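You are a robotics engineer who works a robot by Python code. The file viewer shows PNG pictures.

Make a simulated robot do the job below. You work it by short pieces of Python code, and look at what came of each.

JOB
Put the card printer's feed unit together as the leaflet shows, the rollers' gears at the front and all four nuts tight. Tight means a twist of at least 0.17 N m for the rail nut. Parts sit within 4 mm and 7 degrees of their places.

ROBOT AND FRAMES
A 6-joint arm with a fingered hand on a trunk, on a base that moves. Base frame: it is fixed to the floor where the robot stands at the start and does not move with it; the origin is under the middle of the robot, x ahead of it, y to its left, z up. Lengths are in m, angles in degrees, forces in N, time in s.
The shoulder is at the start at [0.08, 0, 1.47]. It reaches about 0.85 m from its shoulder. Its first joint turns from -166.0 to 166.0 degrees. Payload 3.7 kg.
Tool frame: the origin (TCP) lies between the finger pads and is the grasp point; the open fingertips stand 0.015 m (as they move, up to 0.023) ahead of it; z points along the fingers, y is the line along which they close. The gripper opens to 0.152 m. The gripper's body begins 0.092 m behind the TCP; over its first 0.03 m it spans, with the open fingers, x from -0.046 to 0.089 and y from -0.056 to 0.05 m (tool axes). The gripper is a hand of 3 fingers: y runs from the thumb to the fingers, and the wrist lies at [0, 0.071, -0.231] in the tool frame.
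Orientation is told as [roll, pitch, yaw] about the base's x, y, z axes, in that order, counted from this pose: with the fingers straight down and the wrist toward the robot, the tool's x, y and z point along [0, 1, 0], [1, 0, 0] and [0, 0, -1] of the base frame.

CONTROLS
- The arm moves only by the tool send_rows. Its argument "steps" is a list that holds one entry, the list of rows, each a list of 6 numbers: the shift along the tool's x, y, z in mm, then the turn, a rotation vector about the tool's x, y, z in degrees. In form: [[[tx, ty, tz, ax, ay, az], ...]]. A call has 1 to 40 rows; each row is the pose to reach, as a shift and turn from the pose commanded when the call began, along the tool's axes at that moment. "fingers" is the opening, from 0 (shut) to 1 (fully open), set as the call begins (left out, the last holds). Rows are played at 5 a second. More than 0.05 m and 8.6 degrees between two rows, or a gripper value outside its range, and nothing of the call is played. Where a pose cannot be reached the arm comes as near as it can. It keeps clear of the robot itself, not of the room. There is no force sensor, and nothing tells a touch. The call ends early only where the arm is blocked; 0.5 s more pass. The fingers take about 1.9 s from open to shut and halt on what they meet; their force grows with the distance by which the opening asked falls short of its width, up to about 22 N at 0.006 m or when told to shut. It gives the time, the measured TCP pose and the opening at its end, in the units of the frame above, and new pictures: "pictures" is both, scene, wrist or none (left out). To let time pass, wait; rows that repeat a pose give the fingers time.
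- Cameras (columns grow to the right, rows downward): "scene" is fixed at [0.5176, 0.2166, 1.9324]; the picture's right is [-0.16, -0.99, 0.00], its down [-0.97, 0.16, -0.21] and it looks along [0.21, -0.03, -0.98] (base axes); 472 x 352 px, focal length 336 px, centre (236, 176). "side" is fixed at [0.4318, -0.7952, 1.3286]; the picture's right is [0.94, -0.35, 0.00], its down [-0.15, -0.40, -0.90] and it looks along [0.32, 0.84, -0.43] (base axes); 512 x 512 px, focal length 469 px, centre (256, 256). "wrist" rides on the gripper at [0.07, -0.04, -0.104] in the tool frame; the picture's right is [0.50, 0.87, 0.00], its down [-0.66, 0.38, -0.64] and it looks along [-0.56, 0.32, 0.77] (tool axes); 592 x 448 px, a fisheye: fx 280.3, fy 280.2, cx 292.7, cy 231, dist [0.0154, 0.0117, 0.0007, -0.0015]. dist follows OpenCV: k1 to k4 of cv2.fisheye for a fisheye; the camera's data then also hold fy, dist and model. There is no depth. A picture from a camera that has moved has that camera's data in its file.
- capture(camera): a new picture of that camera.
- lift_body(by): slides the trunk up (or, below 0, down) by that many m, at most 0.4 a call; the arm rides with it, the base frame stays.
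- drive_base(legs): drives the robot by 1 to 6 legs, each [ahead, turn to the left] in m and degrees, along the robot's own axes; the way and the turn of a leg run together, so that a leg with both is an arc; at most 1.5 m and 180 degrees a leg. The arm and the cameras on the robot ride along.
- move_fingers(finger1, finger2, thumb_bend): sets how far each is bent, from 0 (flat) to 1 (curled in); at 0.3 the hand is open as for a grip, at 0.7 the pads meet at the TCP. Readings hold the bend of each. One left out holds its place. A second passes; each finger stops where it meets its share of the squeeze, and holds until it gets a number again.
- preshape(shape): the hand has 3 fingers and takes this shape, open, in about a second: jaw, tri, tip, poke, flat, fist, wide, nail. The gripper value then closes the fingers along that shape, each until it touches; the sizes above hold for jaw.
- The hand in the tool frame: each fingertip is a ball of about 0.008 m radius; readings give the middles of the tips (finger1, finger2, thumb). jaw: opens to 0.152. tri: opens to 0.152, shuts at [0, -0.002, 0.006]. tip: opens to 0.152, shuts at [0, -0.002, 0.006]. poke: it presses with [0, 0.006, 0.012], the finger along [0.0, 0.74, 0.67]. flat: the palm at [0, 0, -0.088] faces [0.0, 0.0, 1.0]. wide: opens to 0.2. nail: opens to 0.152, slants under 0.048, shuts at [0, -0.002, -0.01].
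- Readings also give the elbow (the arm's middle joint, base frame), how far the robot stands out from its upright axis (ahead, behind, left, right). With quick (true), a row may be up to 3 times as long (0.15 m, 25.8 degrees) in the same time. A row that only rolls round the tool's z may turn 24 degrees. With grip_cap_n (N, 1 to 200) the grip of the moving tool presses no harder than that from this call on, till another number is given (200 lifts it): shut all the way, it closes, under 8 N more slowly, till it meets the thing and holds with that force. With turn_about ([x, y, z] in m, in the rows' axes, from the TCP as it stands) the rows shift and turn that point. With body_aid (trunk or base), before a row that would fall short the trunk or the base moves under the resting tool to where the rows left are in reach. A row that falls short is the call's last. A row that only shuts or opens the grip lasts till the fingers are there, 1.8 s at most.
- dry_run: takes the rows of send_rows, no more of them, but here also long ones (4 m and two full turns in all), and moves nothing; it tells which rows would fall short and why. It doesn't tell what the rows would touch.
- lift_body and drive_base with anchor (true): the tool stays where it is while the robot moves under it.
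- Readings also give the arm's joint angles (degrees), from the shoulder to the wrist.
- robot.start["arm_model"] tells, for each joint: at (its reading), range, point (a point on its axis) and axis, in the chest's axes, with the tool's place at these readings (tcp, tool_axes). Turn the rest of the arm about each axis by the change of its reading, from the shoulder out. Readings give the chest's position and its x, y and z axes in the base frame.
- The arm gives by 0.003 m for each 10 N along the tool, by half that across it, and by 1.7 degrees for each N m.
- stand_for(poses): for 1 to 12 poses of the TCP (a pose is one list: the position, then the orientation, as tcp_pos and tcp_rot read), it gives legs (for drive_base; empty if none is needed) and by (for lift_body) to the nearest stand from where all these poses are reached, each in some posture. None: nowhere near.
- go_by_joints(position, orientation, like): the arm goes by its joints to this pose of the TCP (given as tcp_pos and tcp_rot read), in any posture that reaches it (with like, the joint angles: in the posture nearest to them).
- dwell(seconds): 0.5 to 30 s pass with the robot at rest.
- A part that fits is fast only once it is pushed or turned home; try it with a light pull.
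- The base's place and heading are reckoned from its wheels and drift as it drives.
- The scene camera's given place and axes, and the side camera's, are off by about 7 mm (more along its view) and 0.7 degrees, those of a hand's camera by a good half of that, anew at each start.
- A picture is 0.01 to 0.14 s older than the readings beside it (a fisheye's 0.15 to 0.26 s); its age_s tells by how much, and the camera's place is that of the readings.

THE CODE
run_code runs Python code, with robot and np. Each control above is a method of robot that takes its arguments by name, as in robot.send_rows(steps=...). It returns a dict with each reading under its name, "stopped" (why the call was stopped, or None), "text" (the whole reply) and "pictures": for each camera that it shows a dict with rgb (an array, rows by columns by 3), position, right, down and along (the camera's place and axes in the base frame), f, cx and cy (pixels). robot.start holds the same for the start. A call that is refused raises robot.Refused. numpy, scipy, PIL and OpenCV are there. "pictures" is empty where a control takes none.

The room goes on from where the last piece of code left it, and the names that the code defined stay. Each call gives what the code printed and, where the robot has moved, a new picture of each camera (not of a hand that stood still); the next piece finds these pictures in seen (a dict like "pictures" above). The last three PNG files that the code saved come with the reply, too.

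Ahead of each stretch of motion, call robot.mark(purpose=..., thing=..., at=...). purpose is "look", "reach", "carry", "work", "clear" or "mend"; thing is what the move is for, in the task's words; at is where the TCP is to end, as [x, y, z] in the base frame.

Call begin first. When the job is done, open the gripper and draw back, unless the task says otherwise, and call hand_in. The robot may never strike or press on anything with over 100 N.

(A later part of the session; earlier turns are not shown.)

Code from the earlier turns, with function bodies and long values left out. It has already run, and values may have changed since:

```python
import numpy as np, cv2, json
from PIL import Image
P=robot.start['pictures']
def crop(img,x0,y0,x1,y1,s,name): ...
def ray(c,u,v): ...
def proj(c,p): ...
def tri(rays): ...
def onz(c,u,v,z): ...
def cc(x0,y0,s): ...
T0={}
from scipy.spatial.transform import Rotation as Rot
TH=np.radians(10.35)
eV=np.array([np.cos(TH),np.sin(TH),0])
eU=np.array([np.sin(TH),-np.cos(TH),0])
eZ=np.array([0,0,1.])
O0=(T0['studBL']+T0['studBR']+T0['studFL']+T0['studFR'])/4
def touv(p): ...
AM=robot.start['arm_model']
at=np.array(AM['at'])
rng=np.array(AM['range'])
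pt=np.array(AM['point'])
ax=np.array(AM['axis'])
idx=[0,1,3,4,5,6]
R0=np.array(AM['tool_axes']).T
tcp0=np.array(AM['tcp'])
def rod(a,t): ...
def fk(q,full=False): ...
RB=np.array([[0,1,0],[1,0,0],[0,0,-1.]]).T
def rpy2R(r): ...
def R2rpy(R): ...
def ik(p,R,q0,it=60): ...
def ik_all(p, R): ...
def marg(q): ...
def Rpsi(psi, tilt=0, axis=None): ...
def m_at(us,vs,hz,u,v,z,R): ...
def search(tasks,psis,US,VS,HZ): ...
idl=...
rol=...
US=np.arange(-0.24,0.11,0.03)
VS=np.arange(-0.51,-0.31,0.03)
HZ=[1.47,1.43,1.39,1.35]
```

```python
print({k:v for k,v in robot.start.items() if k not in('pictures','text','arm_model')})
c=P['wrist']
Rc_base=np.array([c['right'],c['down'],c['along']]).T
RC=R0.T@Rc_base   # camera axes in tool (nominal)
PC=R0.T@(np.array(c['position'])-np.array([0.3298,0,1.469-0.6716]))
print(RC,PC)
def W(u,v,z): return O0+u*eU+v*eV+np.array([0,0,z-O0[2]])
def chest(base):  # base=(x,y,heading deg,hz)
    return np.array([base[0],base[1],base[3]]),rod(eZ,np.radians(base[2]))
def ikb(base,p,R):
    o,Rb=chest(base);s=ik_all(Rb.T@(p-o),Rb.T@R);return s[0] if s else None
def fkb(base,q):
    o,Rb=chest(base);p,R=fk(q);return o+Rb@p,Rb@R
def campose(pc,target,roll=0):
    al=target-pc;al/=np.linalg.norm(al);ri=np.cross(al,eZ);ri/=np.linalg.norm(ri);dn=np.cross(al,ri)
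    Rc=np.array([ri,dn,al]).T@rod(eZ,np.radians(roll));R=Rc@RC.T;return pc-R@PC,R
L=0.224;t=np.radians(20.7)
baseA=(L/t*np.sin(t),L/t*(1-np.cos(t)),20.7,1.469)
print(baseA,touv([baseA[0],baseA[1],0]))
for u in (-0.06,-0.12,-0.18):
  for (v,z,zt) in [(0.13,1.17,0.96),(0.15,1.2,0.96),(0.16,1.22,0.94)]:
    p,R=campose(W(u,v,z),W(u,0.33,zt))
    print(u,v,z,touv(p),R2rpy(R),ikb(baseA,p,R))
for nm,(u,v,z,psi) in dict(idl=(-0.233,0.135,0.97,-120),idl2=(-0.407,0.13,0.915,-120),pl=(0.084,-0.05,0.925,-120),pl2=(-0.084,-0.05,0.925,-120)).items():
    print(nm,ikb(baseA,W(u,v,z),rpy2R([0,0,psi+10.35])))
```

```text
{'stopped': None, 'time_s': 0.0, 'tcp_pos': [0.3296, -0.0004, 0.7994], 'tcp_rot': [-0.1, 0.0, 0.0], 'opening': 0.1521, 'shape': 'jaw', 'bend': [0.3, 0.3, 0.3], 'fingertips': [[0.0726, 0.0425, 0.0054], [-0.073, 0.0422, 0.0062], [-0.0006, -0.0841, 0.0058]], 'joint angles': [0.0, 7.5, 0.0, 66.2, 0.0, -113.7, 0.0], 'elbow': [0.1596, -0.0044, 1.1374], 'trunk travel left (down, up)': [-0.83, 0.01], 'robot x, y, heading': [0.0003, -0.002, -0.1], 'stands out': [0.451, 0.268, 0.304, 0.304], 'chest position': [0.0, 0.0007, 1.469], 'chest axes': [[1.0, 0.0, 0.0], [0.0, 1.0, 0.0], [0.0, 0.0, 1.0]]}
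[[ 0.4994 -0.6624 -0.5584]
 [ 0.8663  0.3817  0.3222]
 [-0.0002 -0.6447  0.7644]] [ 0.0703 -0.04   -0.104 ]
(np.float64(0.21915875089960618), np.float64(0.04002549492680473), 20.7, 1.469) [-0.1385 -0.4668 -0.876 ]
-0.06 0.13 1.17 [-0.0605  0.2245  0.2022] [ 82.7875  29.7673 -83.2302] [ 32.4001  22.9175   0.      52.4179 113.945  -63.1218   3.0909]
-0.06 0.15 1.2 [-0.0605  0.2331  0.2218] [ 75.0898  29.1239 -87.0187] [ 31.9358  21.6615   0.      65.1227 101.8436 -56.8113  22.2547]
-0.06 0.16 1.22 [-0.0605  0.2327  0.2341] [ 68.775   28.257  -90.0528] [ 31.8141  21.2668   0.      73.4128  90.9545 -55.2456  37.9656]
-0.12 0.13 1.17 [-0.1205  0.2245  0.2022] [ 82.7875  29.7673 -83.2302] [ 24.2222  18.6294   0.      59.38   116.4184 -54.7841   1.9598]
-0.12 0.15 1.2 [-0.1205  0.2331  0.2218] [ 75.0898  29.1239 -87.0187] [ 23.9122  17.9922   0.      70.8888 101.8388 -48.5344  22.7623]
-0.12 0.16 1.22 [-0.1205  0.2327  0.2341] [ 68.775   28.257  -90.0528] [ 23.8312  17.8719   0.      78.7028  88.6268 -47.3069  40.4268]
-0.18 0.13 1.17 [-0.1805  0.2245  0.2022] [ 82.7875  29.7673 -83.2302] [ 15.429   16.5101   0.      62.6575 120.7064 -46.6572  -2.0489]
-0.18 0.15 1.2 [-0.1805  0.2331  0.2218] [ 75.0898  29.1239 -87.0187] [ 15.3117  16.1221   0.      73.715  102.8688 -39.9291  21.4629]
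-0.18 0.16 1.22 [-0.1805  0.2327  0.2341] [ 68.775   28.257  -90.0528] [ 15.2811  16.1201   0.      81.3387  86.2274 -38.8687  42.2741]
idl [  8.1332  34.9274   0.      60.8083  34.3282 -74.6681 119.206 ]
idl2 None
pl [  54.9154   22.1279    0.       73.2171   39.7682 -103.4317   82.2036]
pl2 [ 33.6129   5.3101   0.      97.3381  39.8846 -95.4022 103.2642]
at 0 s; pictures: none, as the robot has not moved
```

```python
from scipy.spatial.transform import Slerp
from scipy.interpolate import PchipInterpolator, CubicSpline
import pickle
ST=dict(p=np.array([0.3298,0,0.7974]),R=R0.copy(),base=(0,0,0,1.469),q=at.copy(),last=robot.start,open=1.0)
PICS=[]
def rang(A,B): return np.degrees(np.linalg.norm(Rot.from_matrix(A.T@B).as_rotvec()))
def retime(poses,dmax=0.035,amax=7.0,ease=True,dend=None):
    # poses: fine list starting at the present pose -> rows' poses
    ps=np.array([p for p,R in poses]);Rs=Rot.from_matrix(np.array([R for p,R in poses]))
    dp=np.linalg.norm(np.diff(ps,axis=0),axis=1);da=np.degrees((Rs[:-1].inv()*Rs[1:]).magnitude())
    dm=np.broadcast_to(dmax,dp.shape)
    s=np.r_[0,np.cumsum(np.maximum(np.maximum(dp/dm,da/amax),1e-9))]
    S=s[-1]
    if ease:
        n=int(np.ceil(S+1.5));w=np.ones(n)
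        if n>=4: w[0]=0.5;w[-1]=0.35;w[-2]=0.7
        elif n>=2: w[-1]=0.6
    else: n=max(1,int(np.ceil(S)));w=np.ones(n)
    t=np.cumsum(w)/w.sum()*S;t[-1]=S
    sl=Slerp(s,Rs)
    return [(np.array([np.interp(x,s,ps[:,k]) for k in range(3)]),sl(min(x,S)).as_matrix()) for x in t]
def jpath(qs,base=None,n=120):
    base=base or ST['base'];qs=np.array(qs,float)
    d=np.r_[0,np.cumsum(np.linalg.norm(np.diff(qs,axis=0),axis=1))]
    f=PchipInterpolator(d,qs) if len(qs)>2 else (lambda x:qs[0]+(qs[1]-qs[0])*x/d[-1])
    return [fkb(base,f(x)) for x in np.linspace(0,d[-1],n)]
def cpath(way,n=200,r=0.02):
    # polyline through poses with rounded corners (radius r)
    ps=np.array([p for p,R in way]);Rs=Rot.from_matrix(np.array([R for p,R in way]))
    seg=np.maximum(np.linalg.norm(np.diff(ps,axis=0),axis=1),1e-3*np.degrees((Rs[:-1].inv()*Rs[1:]).magnitude()))+1e-7
    d=np.r_[0,np.cumsum(seg)];sl=Slerp(d,Rs);rr=np.broadcast_to(r,(len(way),))
    def lin(x): return np.array([np.interp(x,d,ps[:,k]) for k in range(3)])
    out=[]
    for x in np.linspace(0,d[-1],n):
        p=lin(x)
        for i in range(1,len(way)-1):
            h=min(rr[i],seg[i-1]/2,seg[i]/2)
            if h>0 and abs(x-d[i])<h:
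                t=(x-d[i]+h)/(2*h);p=(1-t)**2*lin(d[i]-h)+2*t*(1-t)*ps[i]+t*t*lin(d[i]+h)
        out.append((p,sl(min(x,d[-1])).as_matrix()))
    return out
def handsph(op):
    r=0.008+op*0.076;S=[]
    for a in np.radians([30,150,-90]):
        e=np.array([np.cos(a),np.sin(a),0])
        S+= [(*(e*r+[0,0,0.006]),0.009),(*(e*(r+0.008)+[0,0,-0.015]),0.011),(*(e*(0.55*r+0.03)+[0,0,-0.045]),0.013),(*(e*0.042+[0,0,-0.09]),0.014)]
    S+=[(0,0,-0.125,0.052),(0,0.03,-0.18,0.045),(0,0.071,-0.231,0.048),(0.072,-0.04,-0.112,0.02)]
    return np.array(S)
BOX=dict(bench=([-0.477,-0.095,-0.9],[1,0.48,0]),wall=([-1,-2,-1],[-0.482,2,2]),back=([-1,0.48,-1],[2,1,2]),chassis=([-0.156,-0.068,0],[0.156,0.046,0.068]),
 rack=([-0.46,-0.07,0],[-0.18,0.04,0.046]),irack=([-0.43,0.115,0],[-0.21,0.15,0.046]),head=([-0.42,0.21,0],[-0.34,0.27,0.04]),tray=([-0.11,0.1,0],[0.045,0.24,0.032]))
def clear(poses,op,base=None,verbose=True):
    base=base or ST['base'];H=handsph(op);res={};qs=[]
    for p,R in poses:
        C=p+H[:,:3]@R.T;rad=H[:,3]
        q=ikb(base,p,R)
        if q is not None:
            qs.append(q);o,Rb=chest(base);ps=fk(q,True)[2];E=o+Rb@ps[2];Wr=o+Rb@ps[4]
            C=np.vstack([C]+[E+(Wr-E)*t for t in (0,0.33,0.66)]);rad=np.r_[rad,0.06,0.055,0.05]
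        else: qs.append(np.full(7,np.nan))
        U=np.array([touv(c) for c in C])
        for k,(lo,hi) in BOX.items():
            dd=(np.linalg.norm(np.maximum(np.maximum(np.array(lo)-U,U-np.array(hi)),0),axis=1)-rad).min();res[k]=min(res.get(k,9),dd)
        a=np.array([-0.323,0.272,0]);e2=np.array([0,0.15,0.257]);L=np.linalg.norm(e2);e2/=L
        s=np.clip((U-a)[:,0],0,0.407);t=np.clip((U-a)@e2,0,L)
        dd=(np.linalg.norm(U-a-np.outer(s,[1,0,0])-np.outer(t,e2),axis=1)-rad).min();res['leaf']=min(res.get('leaf',9),dd)
    qs=np.array(qs)
    if verbose:
        print('clear',{k:round(float(v),3) for k,v in res.items() if v<0.06})
        print('qmin',np.nanmin(qs,0).round(0),'qmax',np.nanmax(qs,0).round(0),'nan',int(np.isnan(qs[:,0]).sum()),'maxstep',np.nanmax(np.abs(np.diff(qs,axis=0))).round(1) if len(qs)>1 else 0)
    return qs
LOG=[]
def upd(r):
    ST['last']=r;ST['q']=np.array(r['joint angles']);b=r['robot x, y, heading']
    ST['base']=(b[0],b[1],b[2],r['chest position'][2]);LOG.append({k:v for k,v in r.items() if k!='pictures'}|dict(cp=ST['p'].copy(),cR=ST['R'].copy()))
def show(r):
    print('t',r['time_s'],'stop',r['stopped'],'err',((np.array(r['tcp_pos'])-ST['p'])*1000).round(1),'rot',round(rang(rpy2R(r['tcp_rot']),ST['R']),2),'open',r['opening'],'bend',r['bend'],'q',r['joint angles'],'hz',r['chest position'][2])
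def send(rowposes,quiet=False,**kw):
    for i in range(0,len(rowposes),40):
        rows=[np.r_[ST['R'].T@(p-ST['p'])*1000,np.degrees(Rot.from_matrix(ST['R'].T@R).as_rotvec())].round(4).tolist() for p,R in rowposes[i:i+40]]
        r=robot.send_rows(steps=[rows],**kw)
        ST['p'],ST['R']=rowposes[i:i+40][-1][0].copy(),rowposes[i:i+40][-1][1].copy()
        if 'fingers' in kw: ST['open']=kw.pop('fingers')
        upd(r)
        if not quiet or r['stopped']: show(r)
        if r['stopped']:
            print(r['text']);resync(r);break
    return r
def resync(r):
    ST['p']=np.array(r['tcp_pos']);ST['R']=rpy2R(r['tcp_rot'])
def snap(tag,cam='wrist'):
    r=robot.capture(camera=cam);c=dict(r['pictures'][cam]);c.update(tag=tag,cam=cam,cp=ST['p'].copy(),cR=ST['R'].copy(),read={k:v for k,v in r.items() if k!='pictures'},last={k:v for k,v in ST['last'].items() if k!='pictures'},base=ST['base'])
    PICS.append(c);return c
Ld=0.235;t=np.radians(20.7)
baseA=(Ld/t*np.sin(t),Ld/t*(1-np.cos(t)),20.7,1.469)
p,R=campose(W(-0.05,-0.06,1.215),W(-0.05,0.07,0.9));qm=ikb(baseA,p,R);print(touv(p),R2rpy(R),qm)
path=jpath([at,qm]);rows=retime(path);print(len(rows));clear(rows,1.0)
for a,b in rows[::2]: print(touv(a))
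clear([(p,R)],1.0,baseA)
```

```text
[-0.0505 -0.005   0.2192] [ 59.0692  26.3191 -94.5116] [ 57.6315 -12.1788   0.     118.9644  83.6978 -82.7506  57.0718]
22
clear {}
qmin [   1.  -12.    0.   67.    2. -113.    1.] qmax [ 58.   7.   0. 119.  84. -83.  57.] nan 0 maxstep 4.6
[-0.0785 -0.3604 -0.0777]
[-0.0727 -0.3409 -0.0704]
[-0.0628 -0.3217 -0.0579]
[-0.0489 -0.3038 -0.0402]
[-0.0312 -0.2886 -0.0175]
[-0.0104 -0.277   0.0099]
[ 0.0126 -0.2698  0.0421]
[ 0.0368 -0.2679  0.0789]
[ 0.061  -0.2718  0.1204]
[ 0.0836 -0.2819  0.1667]
[ 0.1002 -0.2956  0.2099]
clear {}
qmin [ 58. -12.   0. 119.  84. -83.  57.] qmax [ 58. -12.   0. 119.  84. -83.  57.] nan 0 maxstep 0
at 0 s; pictures: none, as the robot has not moved
```

```python
pm,Rm=p,R
robot.mark(purpose='look',thing='leaflet and chassis',at=pm.tolist())
r=send(rows)
c0=snap('up')
r=robot.drive_base(legs=[[Ld,20.7]]);upd(r);print(r['text'])
ST['p'],ST['R']=fkb(ST['base'],qm);print(ST['p'],R2rpy(ST['R']))
c1=snap('mid')
print(c1['read'])
crop(c1['rgb'],0,0,592,448,2.4,'a.png')
```

```text
t 4.8 stop None err [ 0.4 -1.1  1.7] rot 0.25 open 0.1521 bend [0.3, 0.3, 0.3] q [57.8, -12.2, 0.0, 119.0, 83.8, -82.7, 57.3] hz 1.469
time_s: 7.2
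tcp_pos: [0.6818, 0.0317, 1.0959]
tcp_rot: [59.1, 26.4, -95.0]
opening: 0.1521
shape: jaw
bend: [0.3, 0.3, 0.3]
fingertips: [[0.0726, 0.0425, 0.0054], [-0.073, 0.0422, 0.0062], [-0.0006, -0.0841, 0.0058]]
joint angles: [57.8, -12.2, 0.0, 118.9, 83.8, -82.8, 57.1]
elbow: [0.269, 0.0901, 1.1297]
trunk travel left (down, up): [-0.83, 0.01]
robot x, y, heading: [0.2243, 0.043, 20.3]
stands out: [0.477, 0.268, 0.304, 0.304]
chest position: [0.2241, 0.0415, 1.4709]
chest axes: [[0.9374, 0.3482, 0.0005], [-0.3482, 0.9374, 0.0], [-0.0005, -0.0002, 1.0]]
[0.6835 0.0341 1.0971] [ 59.0705  26.3202 -94.9129]
{'stopped': None, 'text': 'taken', 'taken': ''}
at 7 s; pictures: scene, wrist, side, a.png
```

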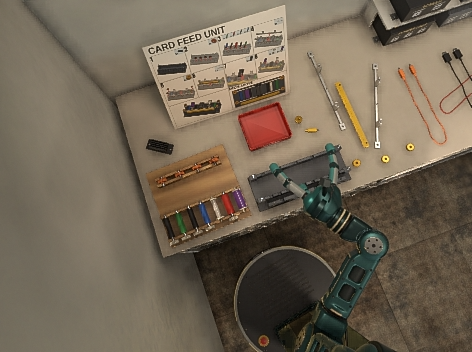

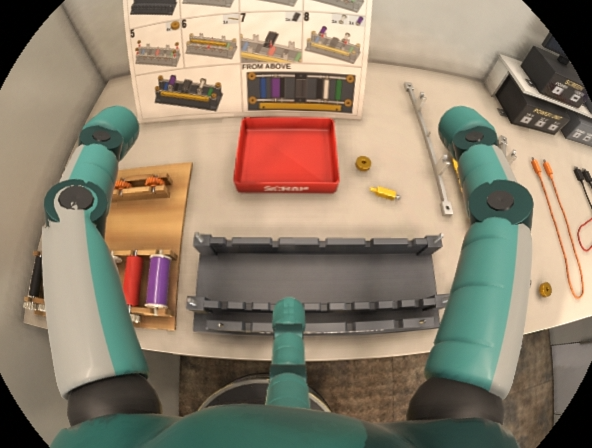

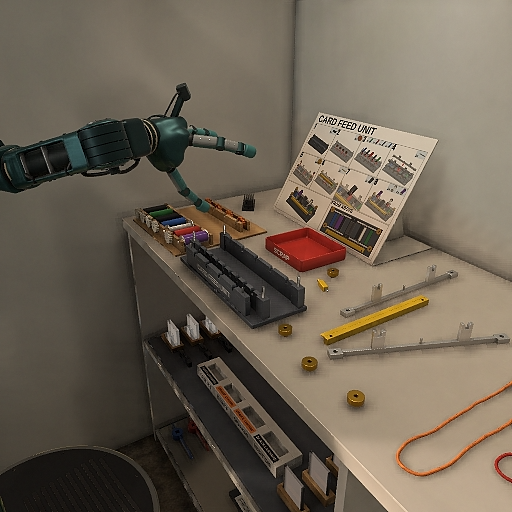

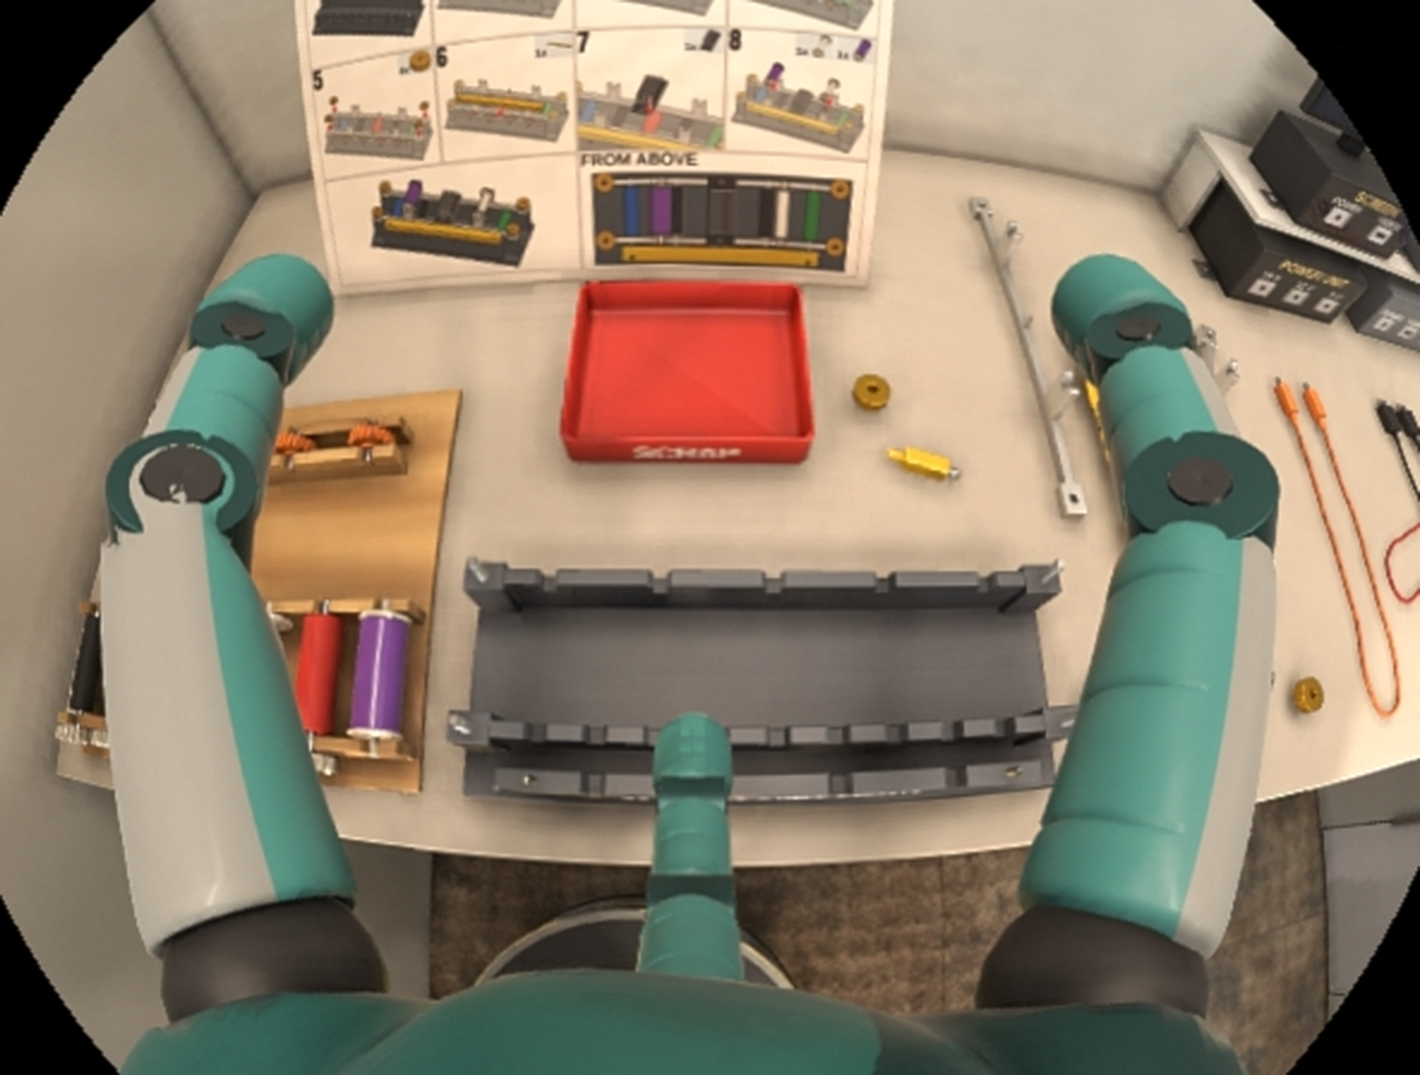

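```python
BASE=[0.2242,0.0423,20.38]
def upd(r):
    ST['last']=r;ST['q']=np.array(r['joint angles'])
    ST['base']=(BASE[0],BASE[1],BASE[2],r['chest position'][2]);LOG.append({k:v for k,v in r.items() if k!='pictures'}|dict(cp=ST['p'].copy(),cR=ST['R'].copy()))
ST['base']=(*BASE,1.469);ST['p'],ST['R']=fkb(ST['base'],qm)
c1['cp'],c1['cR']=ST['p'].copy(),ST['R'].copy()
print('cam from cmd',ST['p']+ST['R']@PC,'given',c1['position'])
pc=W(-0.115,0.165,1.165);p,R=campose(pc,pc+eV*np.cos(np.radians(43))-eZ*np.sin(np.radians(43)))
path=cpath([(ST['p'],ST['R']),(p,R)]);rows=retime(path);print(len(rows),touv(p));qs=clear(rows,1.0)
```

```text
cam from cmd [0.6293 0.024  1.215 ] given [0.6281 0.0221 1.2139]
10 [-0.1155  0.2648  0.203 ]
clear {'chassis': 0.052, 'leaf': 0.056}
qmin [ 24. -11.   0.  37.  84. -79. -13.] qmax [ 54.  30.   0. 117. 125. -55.  55.] nan 0 maxstep 13.3
at 7 s; pictures: none, as the robot has not moved
```

```python
robot.mark(purpose='look',thing='leaflet',at=p.tolist())
r=send(rows)
c2=snap('leaf')
print('cam from cmd',ST['p']+ST['R']@PC,'given',c2['position'])
def rect(c,o,e1,e2,w,h,res,interp=cv2.INTER_CUBIC):
    # orthographic resample of a plane: o = top-left corner, e1 right, e2 down
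    xs=(np.arange(int(w/res))+0.5)*res;ys=(np.arange(int(h/res))+0.5)*res
    X,Y=np.meshgrid(xs,ys);pts=o+X.reshape(-1,1)*e1+Y.reshape(-1,1)*e2
    uv=(proj(c,pts)-0.5).reshape(len(ys),len(xs),2).astype(np.float32)
    return cv2.remap(np.asarray(c['rgb']).astype(np.uint8),uv[...,0],uv[...,1],interp)
e2=(-0.15*eV-0.257*eZ);e2/=np.linalg.norm(e2)
o=W(-0.33,0.425,1.133)-0.01*e2
im=rect(c2,o,eU,e2,0.42,0.32,0.0002)
Image.fromarray(im[150:1100,:1100]).save('a.png');Image.fromarray(im[150:1100,1000:]).save('b.png');Image.fromarray(im[1000:,:]).save('c.png')
```

```text
t 9.7 stop None err [-0.4  0.1  2.2] rot 0.55 open 0.1521 bend [0.3, 0.3, 0.3] q [23.4, 29.4, 0.0, 37.7, 125.4, -61.7, -12.7] hz 1.4698
cam from cmd [0.8449 0.1304 1.165 ] given [0.8439 0.1303 1.166 ]
at 10 s; pictures: scene, wrist, side, a.png, b.png
```

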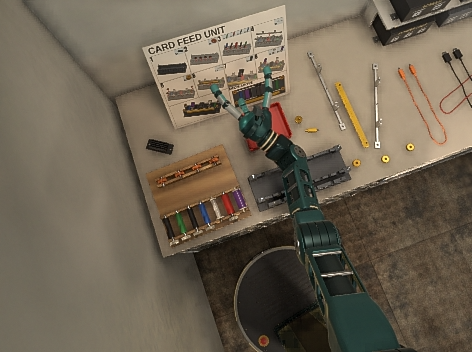

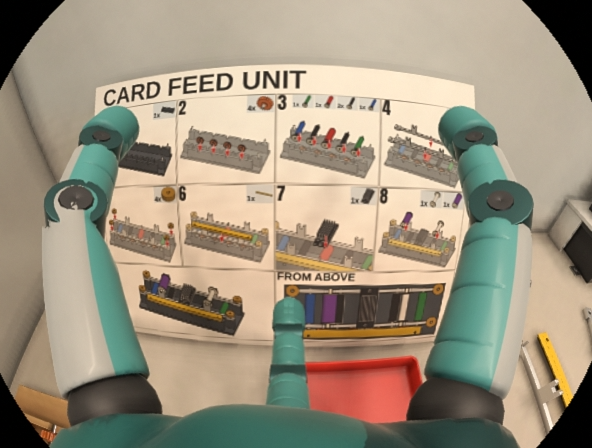

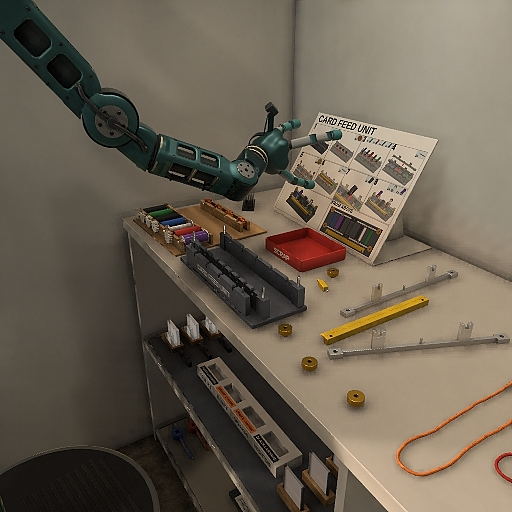

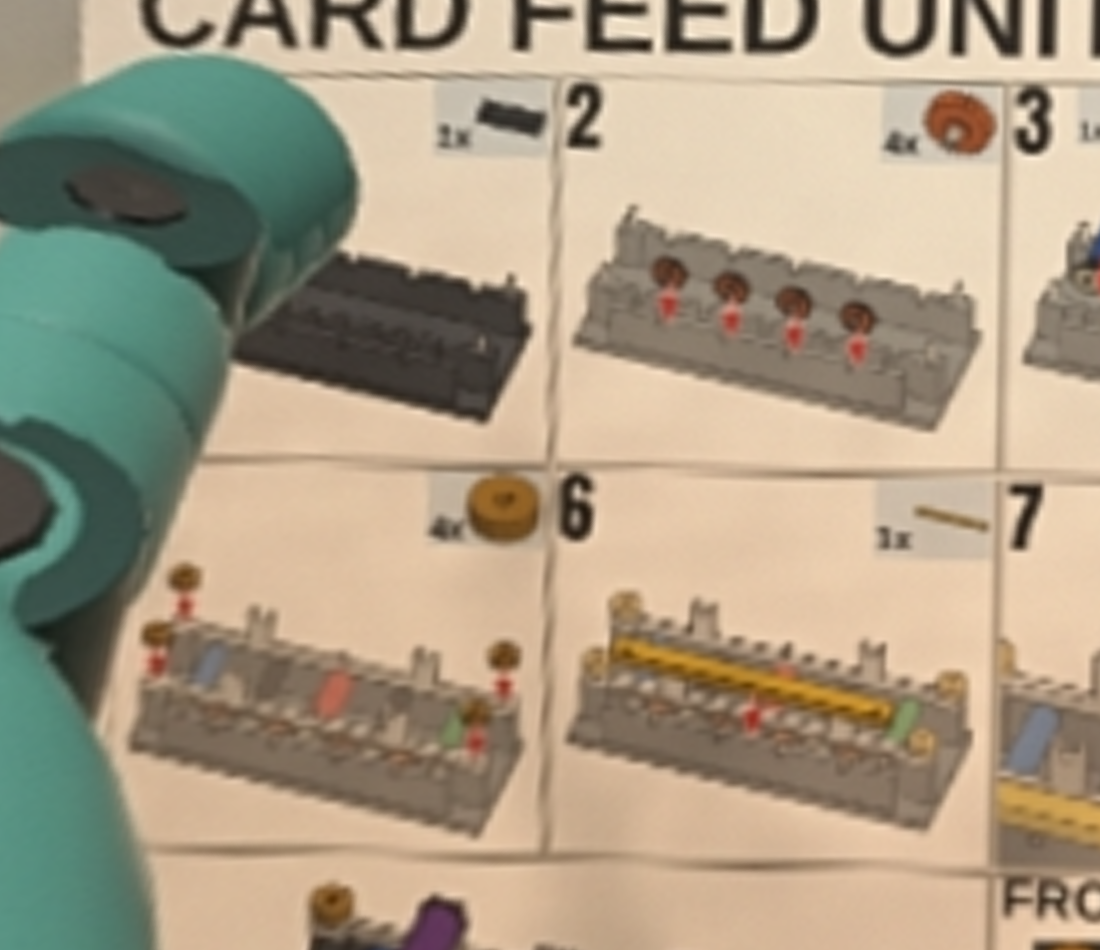

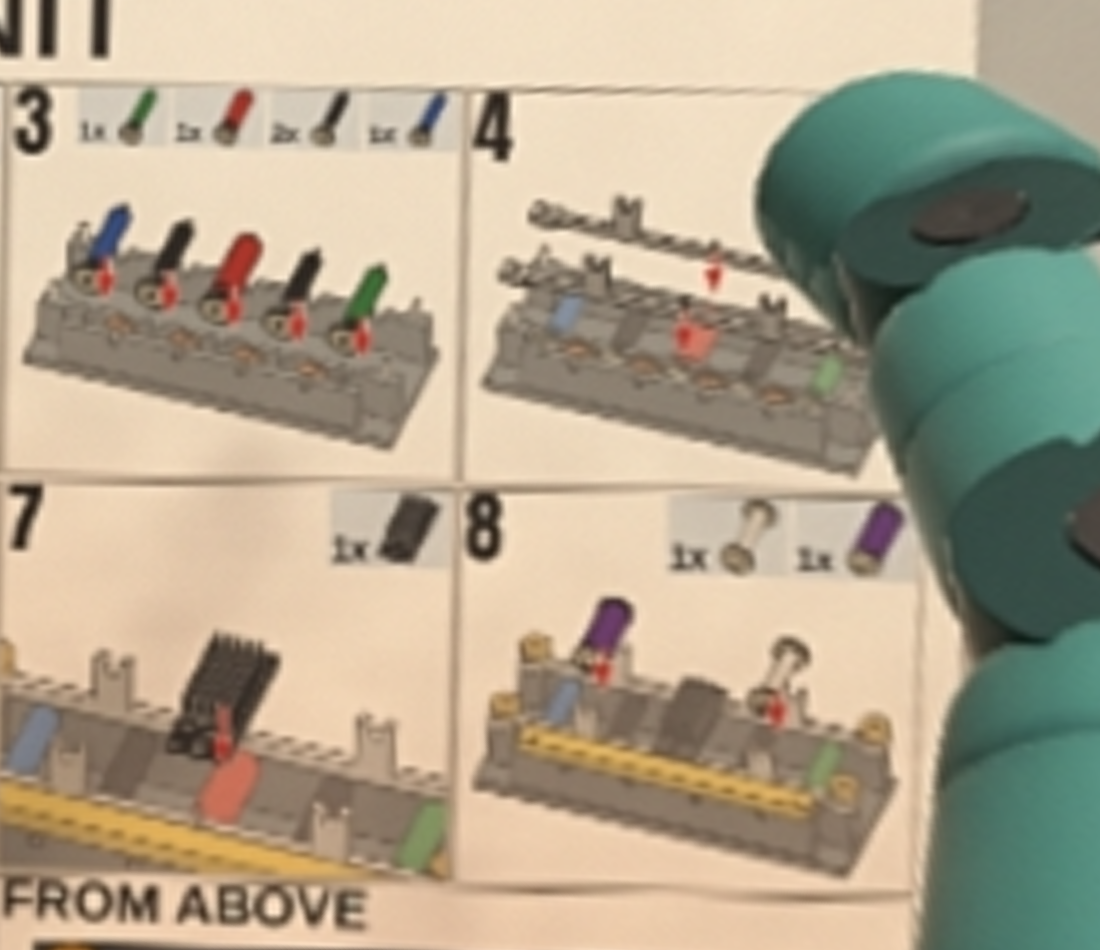

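```python
crop(c2['rgb'],130,262,460,345,4.5,'a.png')
crop(c1['rgb'],180,222,460,345,5.5,'b.png')
crop(c1['rgb'],100,155,200,335,6,'c.png')
```

```text
at 10 s; pictures: a.png, b.png, c.png
```

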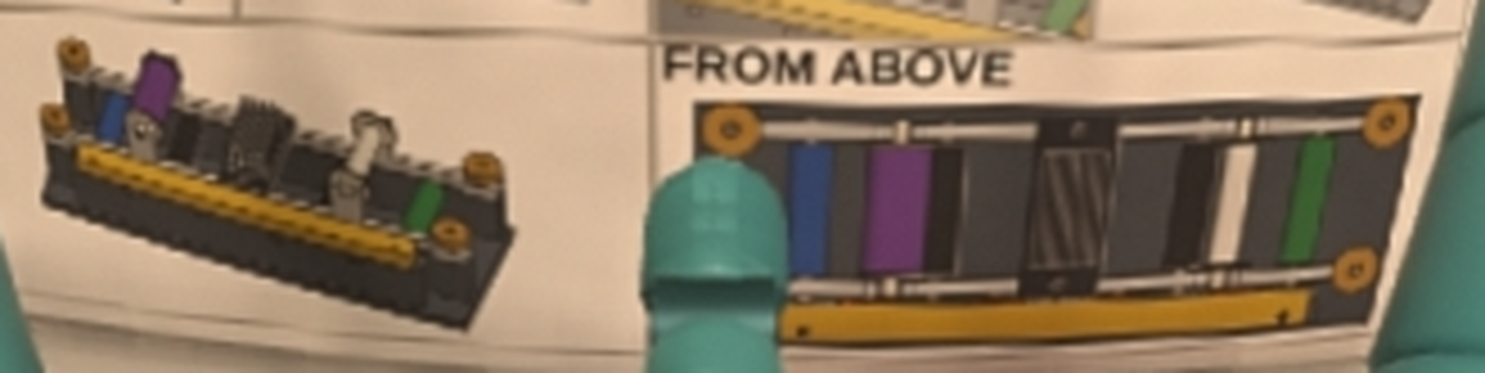

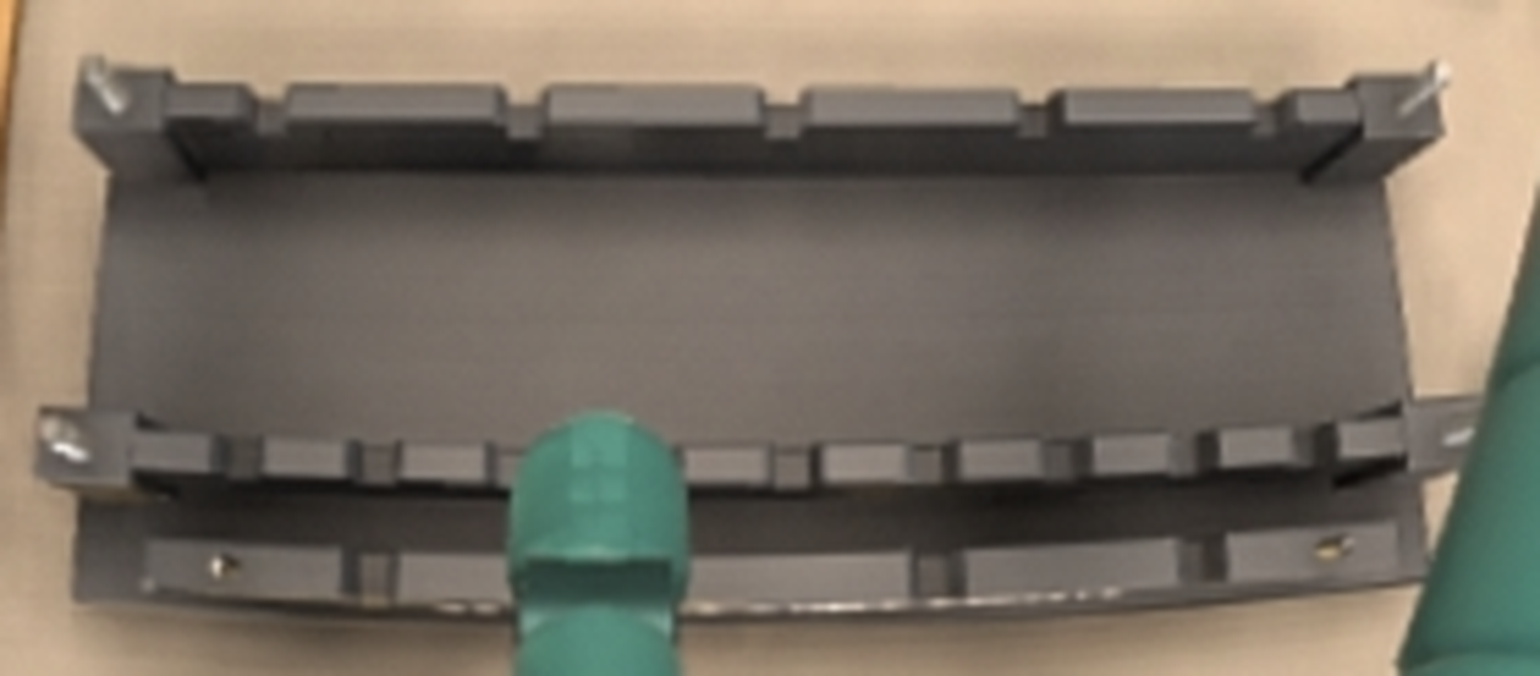

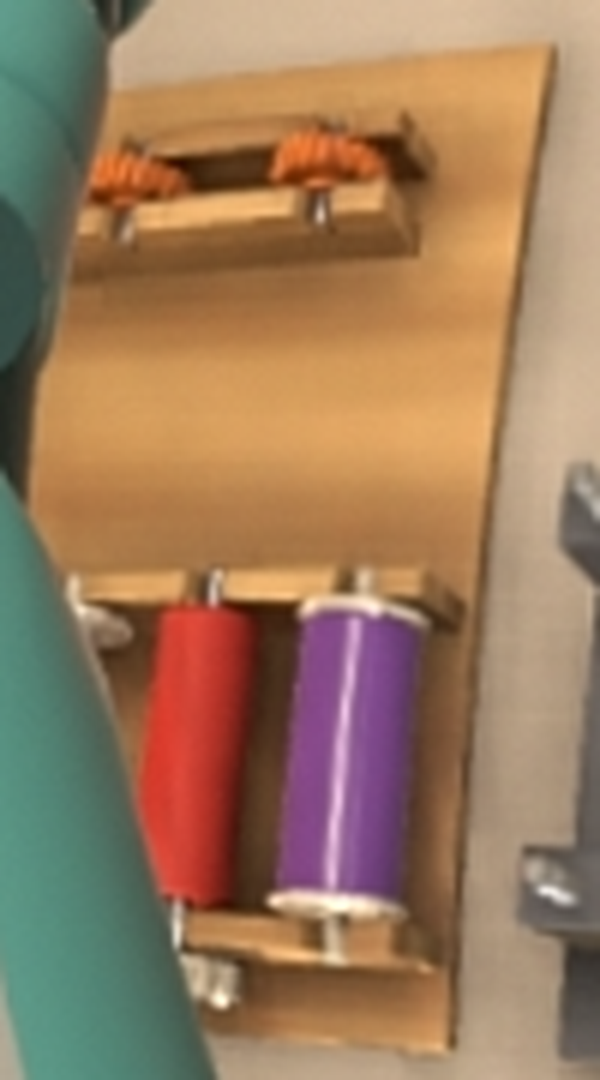

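```python
def RP(psi,tilt=0,axis=None):
    R=rpy2R([0,0,psi+np.degrees(TH)])
    if tilt: R=rod(eV if axis is None else axis,np.radians(tilt))@R
    return R
for hz in (1.47,1.44):
  b=(*BASE,hz)
  for tilt in (-10,0,10):
    print('hz',hz,'tilt',tilt)
    for (u,v,z) in [(-0.407,0.128,0.925),(-0.351,0.13,0.925),(-0.233,0.137,0.925),(-0.233,0.137,0.975),(-0.084,-0.05,0.94),(0.084,-0.05,0.94),(0.084,-0.05,0.98)]:
        print('  ',u,z,ikb(b,W(u,v,z),RP(-150,tilt)))
pA,RA=W(-0.226,0.137,0.975),RP(-150)
qA=ikb(ST['base'],pA,RA);q0=ikb(ST['base'],ST['p'],ST['R'])
rows=retime(jpath([q0,qA]));print(len(rows));clear(rows,0.6)
for a,b in rows[::2]: print(touv(a))
```

```text
hz 1.47 tilt -10
   -0.407 0.925 [ -19.8756   48.8056    0.       23.3804  -11.2435  -37.4067 -176.3976]
   -0.351 0.925 [-14.1281  38.2695   0.      44.974   -4.6879 -47.6041 173.0972]
   -0.233 0.925 [ -0.4099  30.7359   0.      58.9682   5.6335 -54.2074 155.4963]
   -0.233 0.975 [ -0.4099  30.3057   0.      70.6067   5.0256 -65.3678 156.6983]
   -0.084 0.94 [ 23.4091  -2.6976   0.     110.2945  18.4147 -76.6563 134.225 ]
   0.084 0.94 [ 50.6245  10.2829   0.      94.461   30.233  -85.002  108.9632]
   0.084 0.98 [ 50.6245  11.5985   0.     101.5007  30.1312 -92.2282 113.1618]
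hz 1.47 tilt 0
   -0.407 0.925 [-15.8365  40.0477   0.      40.907    4.0453 -41.1016 173.782 ]
   -0.351 0.925 [ -9.6996  34.1433   0.      52.1989   8.9965 -47.1531 165.9533]
   -0.233 0.925 [  4.5621  29.531    0.      60.5258  19.1974 -54.269  149.2362]
   -0.233 0.975 [  4.5621  29.1682   0.      72.0344  17.1489 -64.8642 153.2617]
   -0.084 0.94 [ 31.2057  -0.7733   0.     107.6092  30.5094 -80.5706 130.8957]
   0.084 0.94 [ 55.2149  14.9418   0.      87.3007  38.4231 -90.1036 109.1302]
   0.084 0.98 [ 55.2149  15.9855   0.      94.548   38.7258 -96.5904 114.3055]
hz 1.47 tilt 10
   -0.407 0.925 [-11.6199  35.8559   0.      46.8438  19.3186 -39.9634 164.8391]
   -0.351 0.925 [ -5.1388  31.612    0.      54.6964  23.7535 -45.6933 157.9569]
   -0.233 0.925 [  9.4838  29.3881   0.      58.6624  33.1911 -54.2425 142.2613]
   -0.233 0.975 [  9.4838  28.6697   0.      70.8092  29.6186 -64.0109 149.1916]
   -0.084 0.94 [ 38.0863   1.7303   0.     102.6315  41.4326 -84.3881 128.5091]
   0.084 0.94 [ 59.0717  20.0541   0.      77.4594  45.7804 -93.7921 108.9335]
   0.084 0.98 [ 59.0717  20.5702   0.      85.3566  46.4952 -99.6279 115.0384]
hz 1.44 tilt -10
   -0.407 0.925 [ -19.8756   43.6755    0.       40.9962   -8.9333  -49.703  -179.5668]
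   -0.351 0.925 [-14.1281  36.7459   0.      54.5041  -4.1953 -55.5867 172.306 ]
   -0.233 0.925 [ -0.4099  30.2233   0.      66.4105   5.2182 -61.1062 156.2709]
   -0.233 0.975 [ -0.4099  30.9441   0.      76.0246   4.8195 -71.4019 157.2566]
   -0.084 0.94 [ 23.4091  -1.5309   0.     115.7186  18.0428 -82.9172 136.3184]
   0.084 0.94 [ 50.6245  11.1814   0.      99.8428  30.107  -90.4332 112.1204]
   0.084 0.98 [ 50.6245  13.1944   0.     106.0903  30.3986 -97.5723 116.2893]
hz 1.44 tilt 0
   -0.407 0.925 [-15.8365  38.0587   0.      51.4372   3.4905 -49.6246 174.5693]
   -0.351 0.925 [ -9.6996  33.1727   0.      60.5514   8.1007 -54.4536 167.3677]
   -0.233 0.925 [  4.5621  29.0665   0.      67.8697  17.8068 -60.7943 151.8219]
   -0.233 0.975 [  4.5621  29.8265   0.      77.4341  16.4328 -70.6646 155.1511]
   -0.084 0.94 [ 31.2057   0.3175   0.     113.0471  30.127  -86.2084 134.2118]
   0.084 0.94 [ 55.2149  15.6362   0.      92.8508  38.5962 -94.9922 113.0207]
   0.084 0.98 [  55.2149   17.3709    0.       99.2182   39.3264 -101.2969  118.1642]
hz 1.44 tilt 10
   -0.407 0.925 [-11.6199  34.3179   0.      56.3524  16.7383 -47.546  168.403 ]
   -0.351 0.925 [ -5.1388  30.6749   0.      62.9463  21.32   -52.4508 161.6642]
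   -0.233 0.925 [  9.4838  28.692    0.      66.4295  30.7783 -60.2439 146.7128]
   -0.233 0.975 [  9.4838  29.1678   0.      76.4778  28.3315 -69.4075 152.4424]
   -0.084 0.94 [ 38.0863   2.5984   0.     108.2168  41.1951 -89.238  132.7745]
   0.084 0.94 [ 59.0717  20.3462   0.      83.5229  46.2615 -98.2081 113.5308]
   0.084 0.98 [  59.0717   21.5917    0.       90.3638   47.4073 -103.7458  119.5361]
19
clear {'bench': 0.049, 'rack': 0.049, 'irack': 0.003}
qmin [  5.  29.   0.  37.  18. -65.  -9.] qmax [ 23.  30.   0.  72. 122. -62. 152.] nan 0 maxstep 10.0
[-0.1291  0.265   0.1986]
[-0.1794  0.2595  0.1777]
[-0.2192  0.2448  0.1519]
[-0.2451  0.2236  0.1247]
[-0.256   0.1995  0.1009]
[-0.2545  0.1765  0.0848]
[-0.246   0.1575  0.0786]
[-0.2361  0.1444  0.0818]
[-0.2286  0.1378  0.0919]
[-0.226   0.137   0.0991]
at 10 s; pictures: none, as the robot has not moved
```

```python
pA=W(-0.228,0.137,0.985)
rows=retime(cpath([(ST['p'],ST['R']),(pA,RA)]));print(len(rows));qs=clear(rows,0.6)
if np.isfinite(qs).all() and min(marg(q) for q in qs)>3:
    robot.mark(purpose='reach',thing='first idler gear',at=W(-0.233,0.137,0.925).tolist())
    r=send(rows,fingers=0.17)
    print(r['fingertips'])
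    c3=snap('idl_high')
    print('cam from cmd',ST['p']+ST['R']@PC,'given',c3['position'])
    crop(c3['rgb'],0,0,592,448,2.4,'a.png')
```

```text
15
clear {'irack': 0.05}
qmin [  5.  14.   0.  46.  17. -67.  -6.] qmax [ 23.  29.   0.  88. 122. -31. 153.] nan 0 maxstep 20.4
t 13.0 stop None err [-0.5 -0.8 -0.1] rot 0.21 open 0.0255 bend [0.63, 0.63, 0.63] q [5.2, 29.2, 0.0, 74.3, 17.3, -67.1, 153.5] hz 1.4698
[[0.0181, 0.0103, 0.0063], [-0.0173, 0.009, 0.0061], [0.0, -0.0216, 0.0071]]
cam from cmd [0.8731 0.2088 1.089 ] given [0.873  0.2082 1.0892]
at 13 s; pictures: scene, wrist, side, a.png
```

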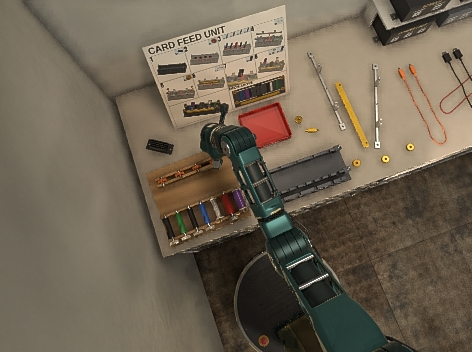

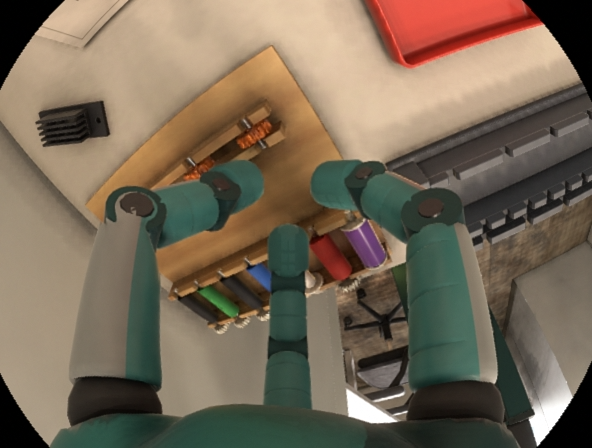

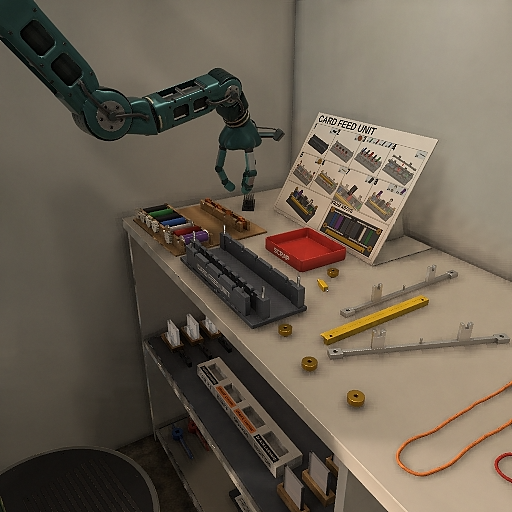

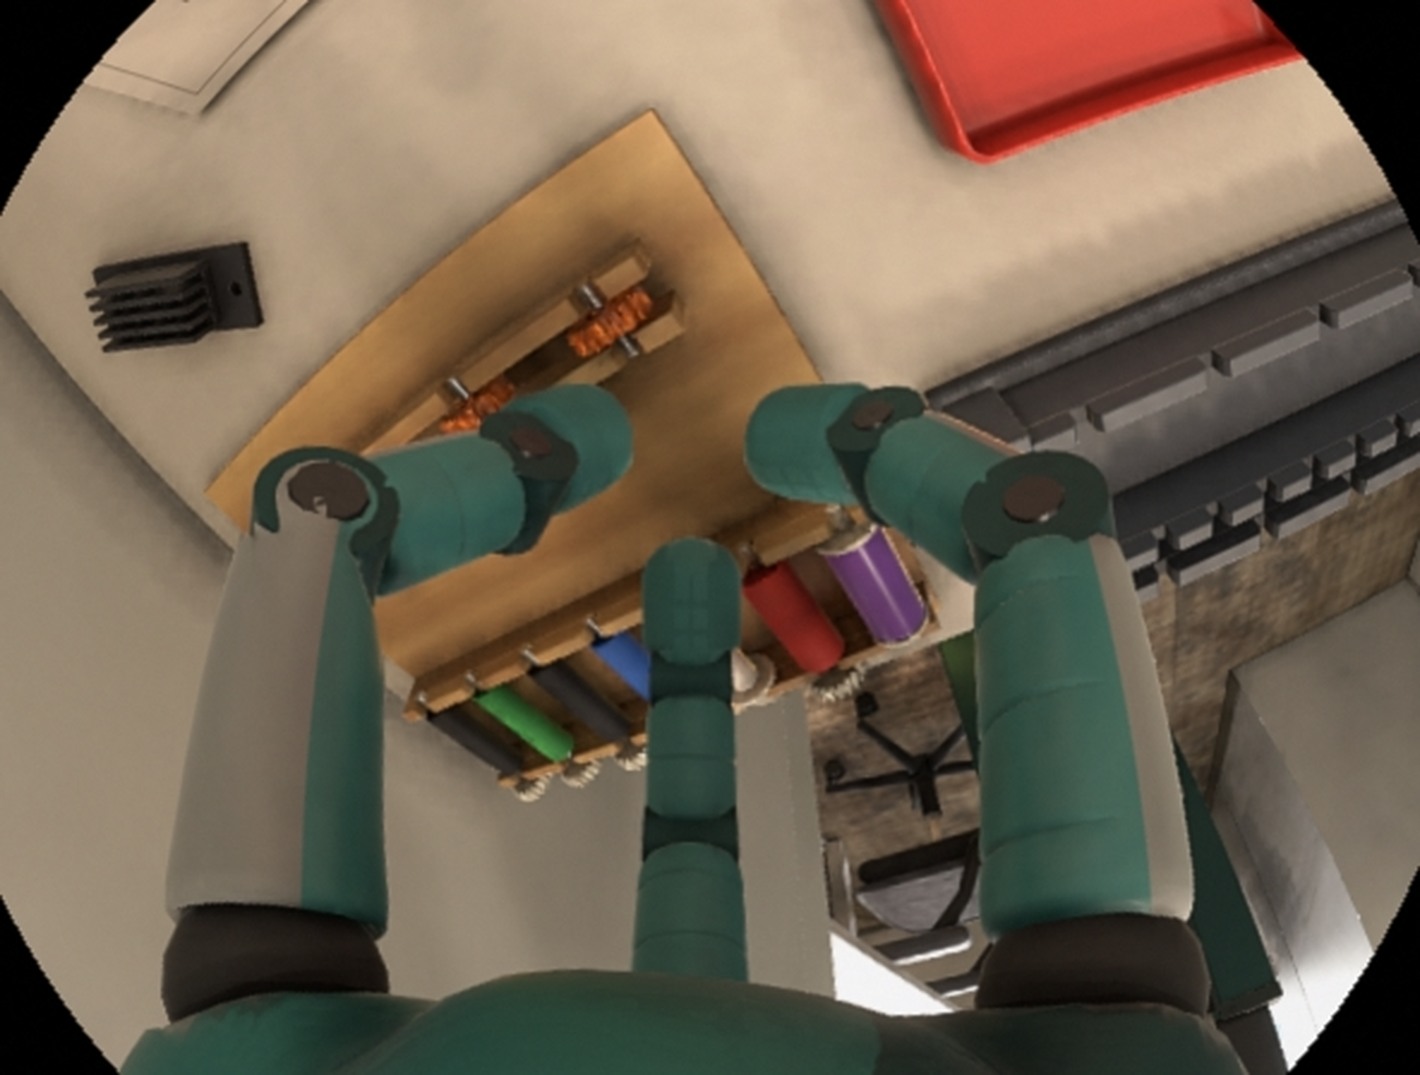

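```python
from PIL import ImageDraw
def zoom(c,x0,y0,x1,y1,s,name,pts=None,lines=None,gamma=1.0,tick=10):
    a=np.asarray(c['rgb']).astype(np.float32)/255
    a=(255*a**gamma).astype(np.uint8)
    im=Image.fromarray(a).crop((x0,y0,x1,y1)).resize((int((x1-x0)*s),int((y1-y0)*s)),Image.BICUBIC)
    d=ImageDraw.Draw(im)
    if tick:
        for x in range(-(-x0//tick)*tick,x1,tick): d.line([((x-x0)*s,0),((x-x0)*s,8)],fill=(255,255,0));d.text(((x-x0)*s+2,8),str(x),fill=(255,255,0))
        for y in range(-(-y0//tick)*tick,y1,tick): d.line([(0,(y-y0)*s),(8,(y-y0)*s)],fill=(255,255,0));d.text((9,(y-y0)*s-5),str(y),fill=(255,255,0))
    if pts is not None:
        for u,v in np.atleast_2d(pts):
            X,Y=(u-x0)*s,(v-y0)*s;d.line([(X-4,Y),(X+4,Y)],fill=(255,0,255));d.line([(X,Y-4),(X,Y+4)],fill=(255,0,255))
    for L in lines or []:
        col=(0,255,255)
        if isinstance(L,tuple): L,col=L
        d.line([((u-x0)*s,(v-y0)*s) for u,v in L],fill=col)
    if name: im.save(name)
    return im
zoom(c3,170,90,300,200,10,'a.png',gamma=0.8)
zoom(c3,380,70,592,260,6,'b.png',gamma=0.7)
sd=snap('side1','side')
zoom(sd,190,120,290,245,9,'c.png',gamma=0.7)
```

```text
at 13 s; pictures: a.png, b.png, c.png
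```

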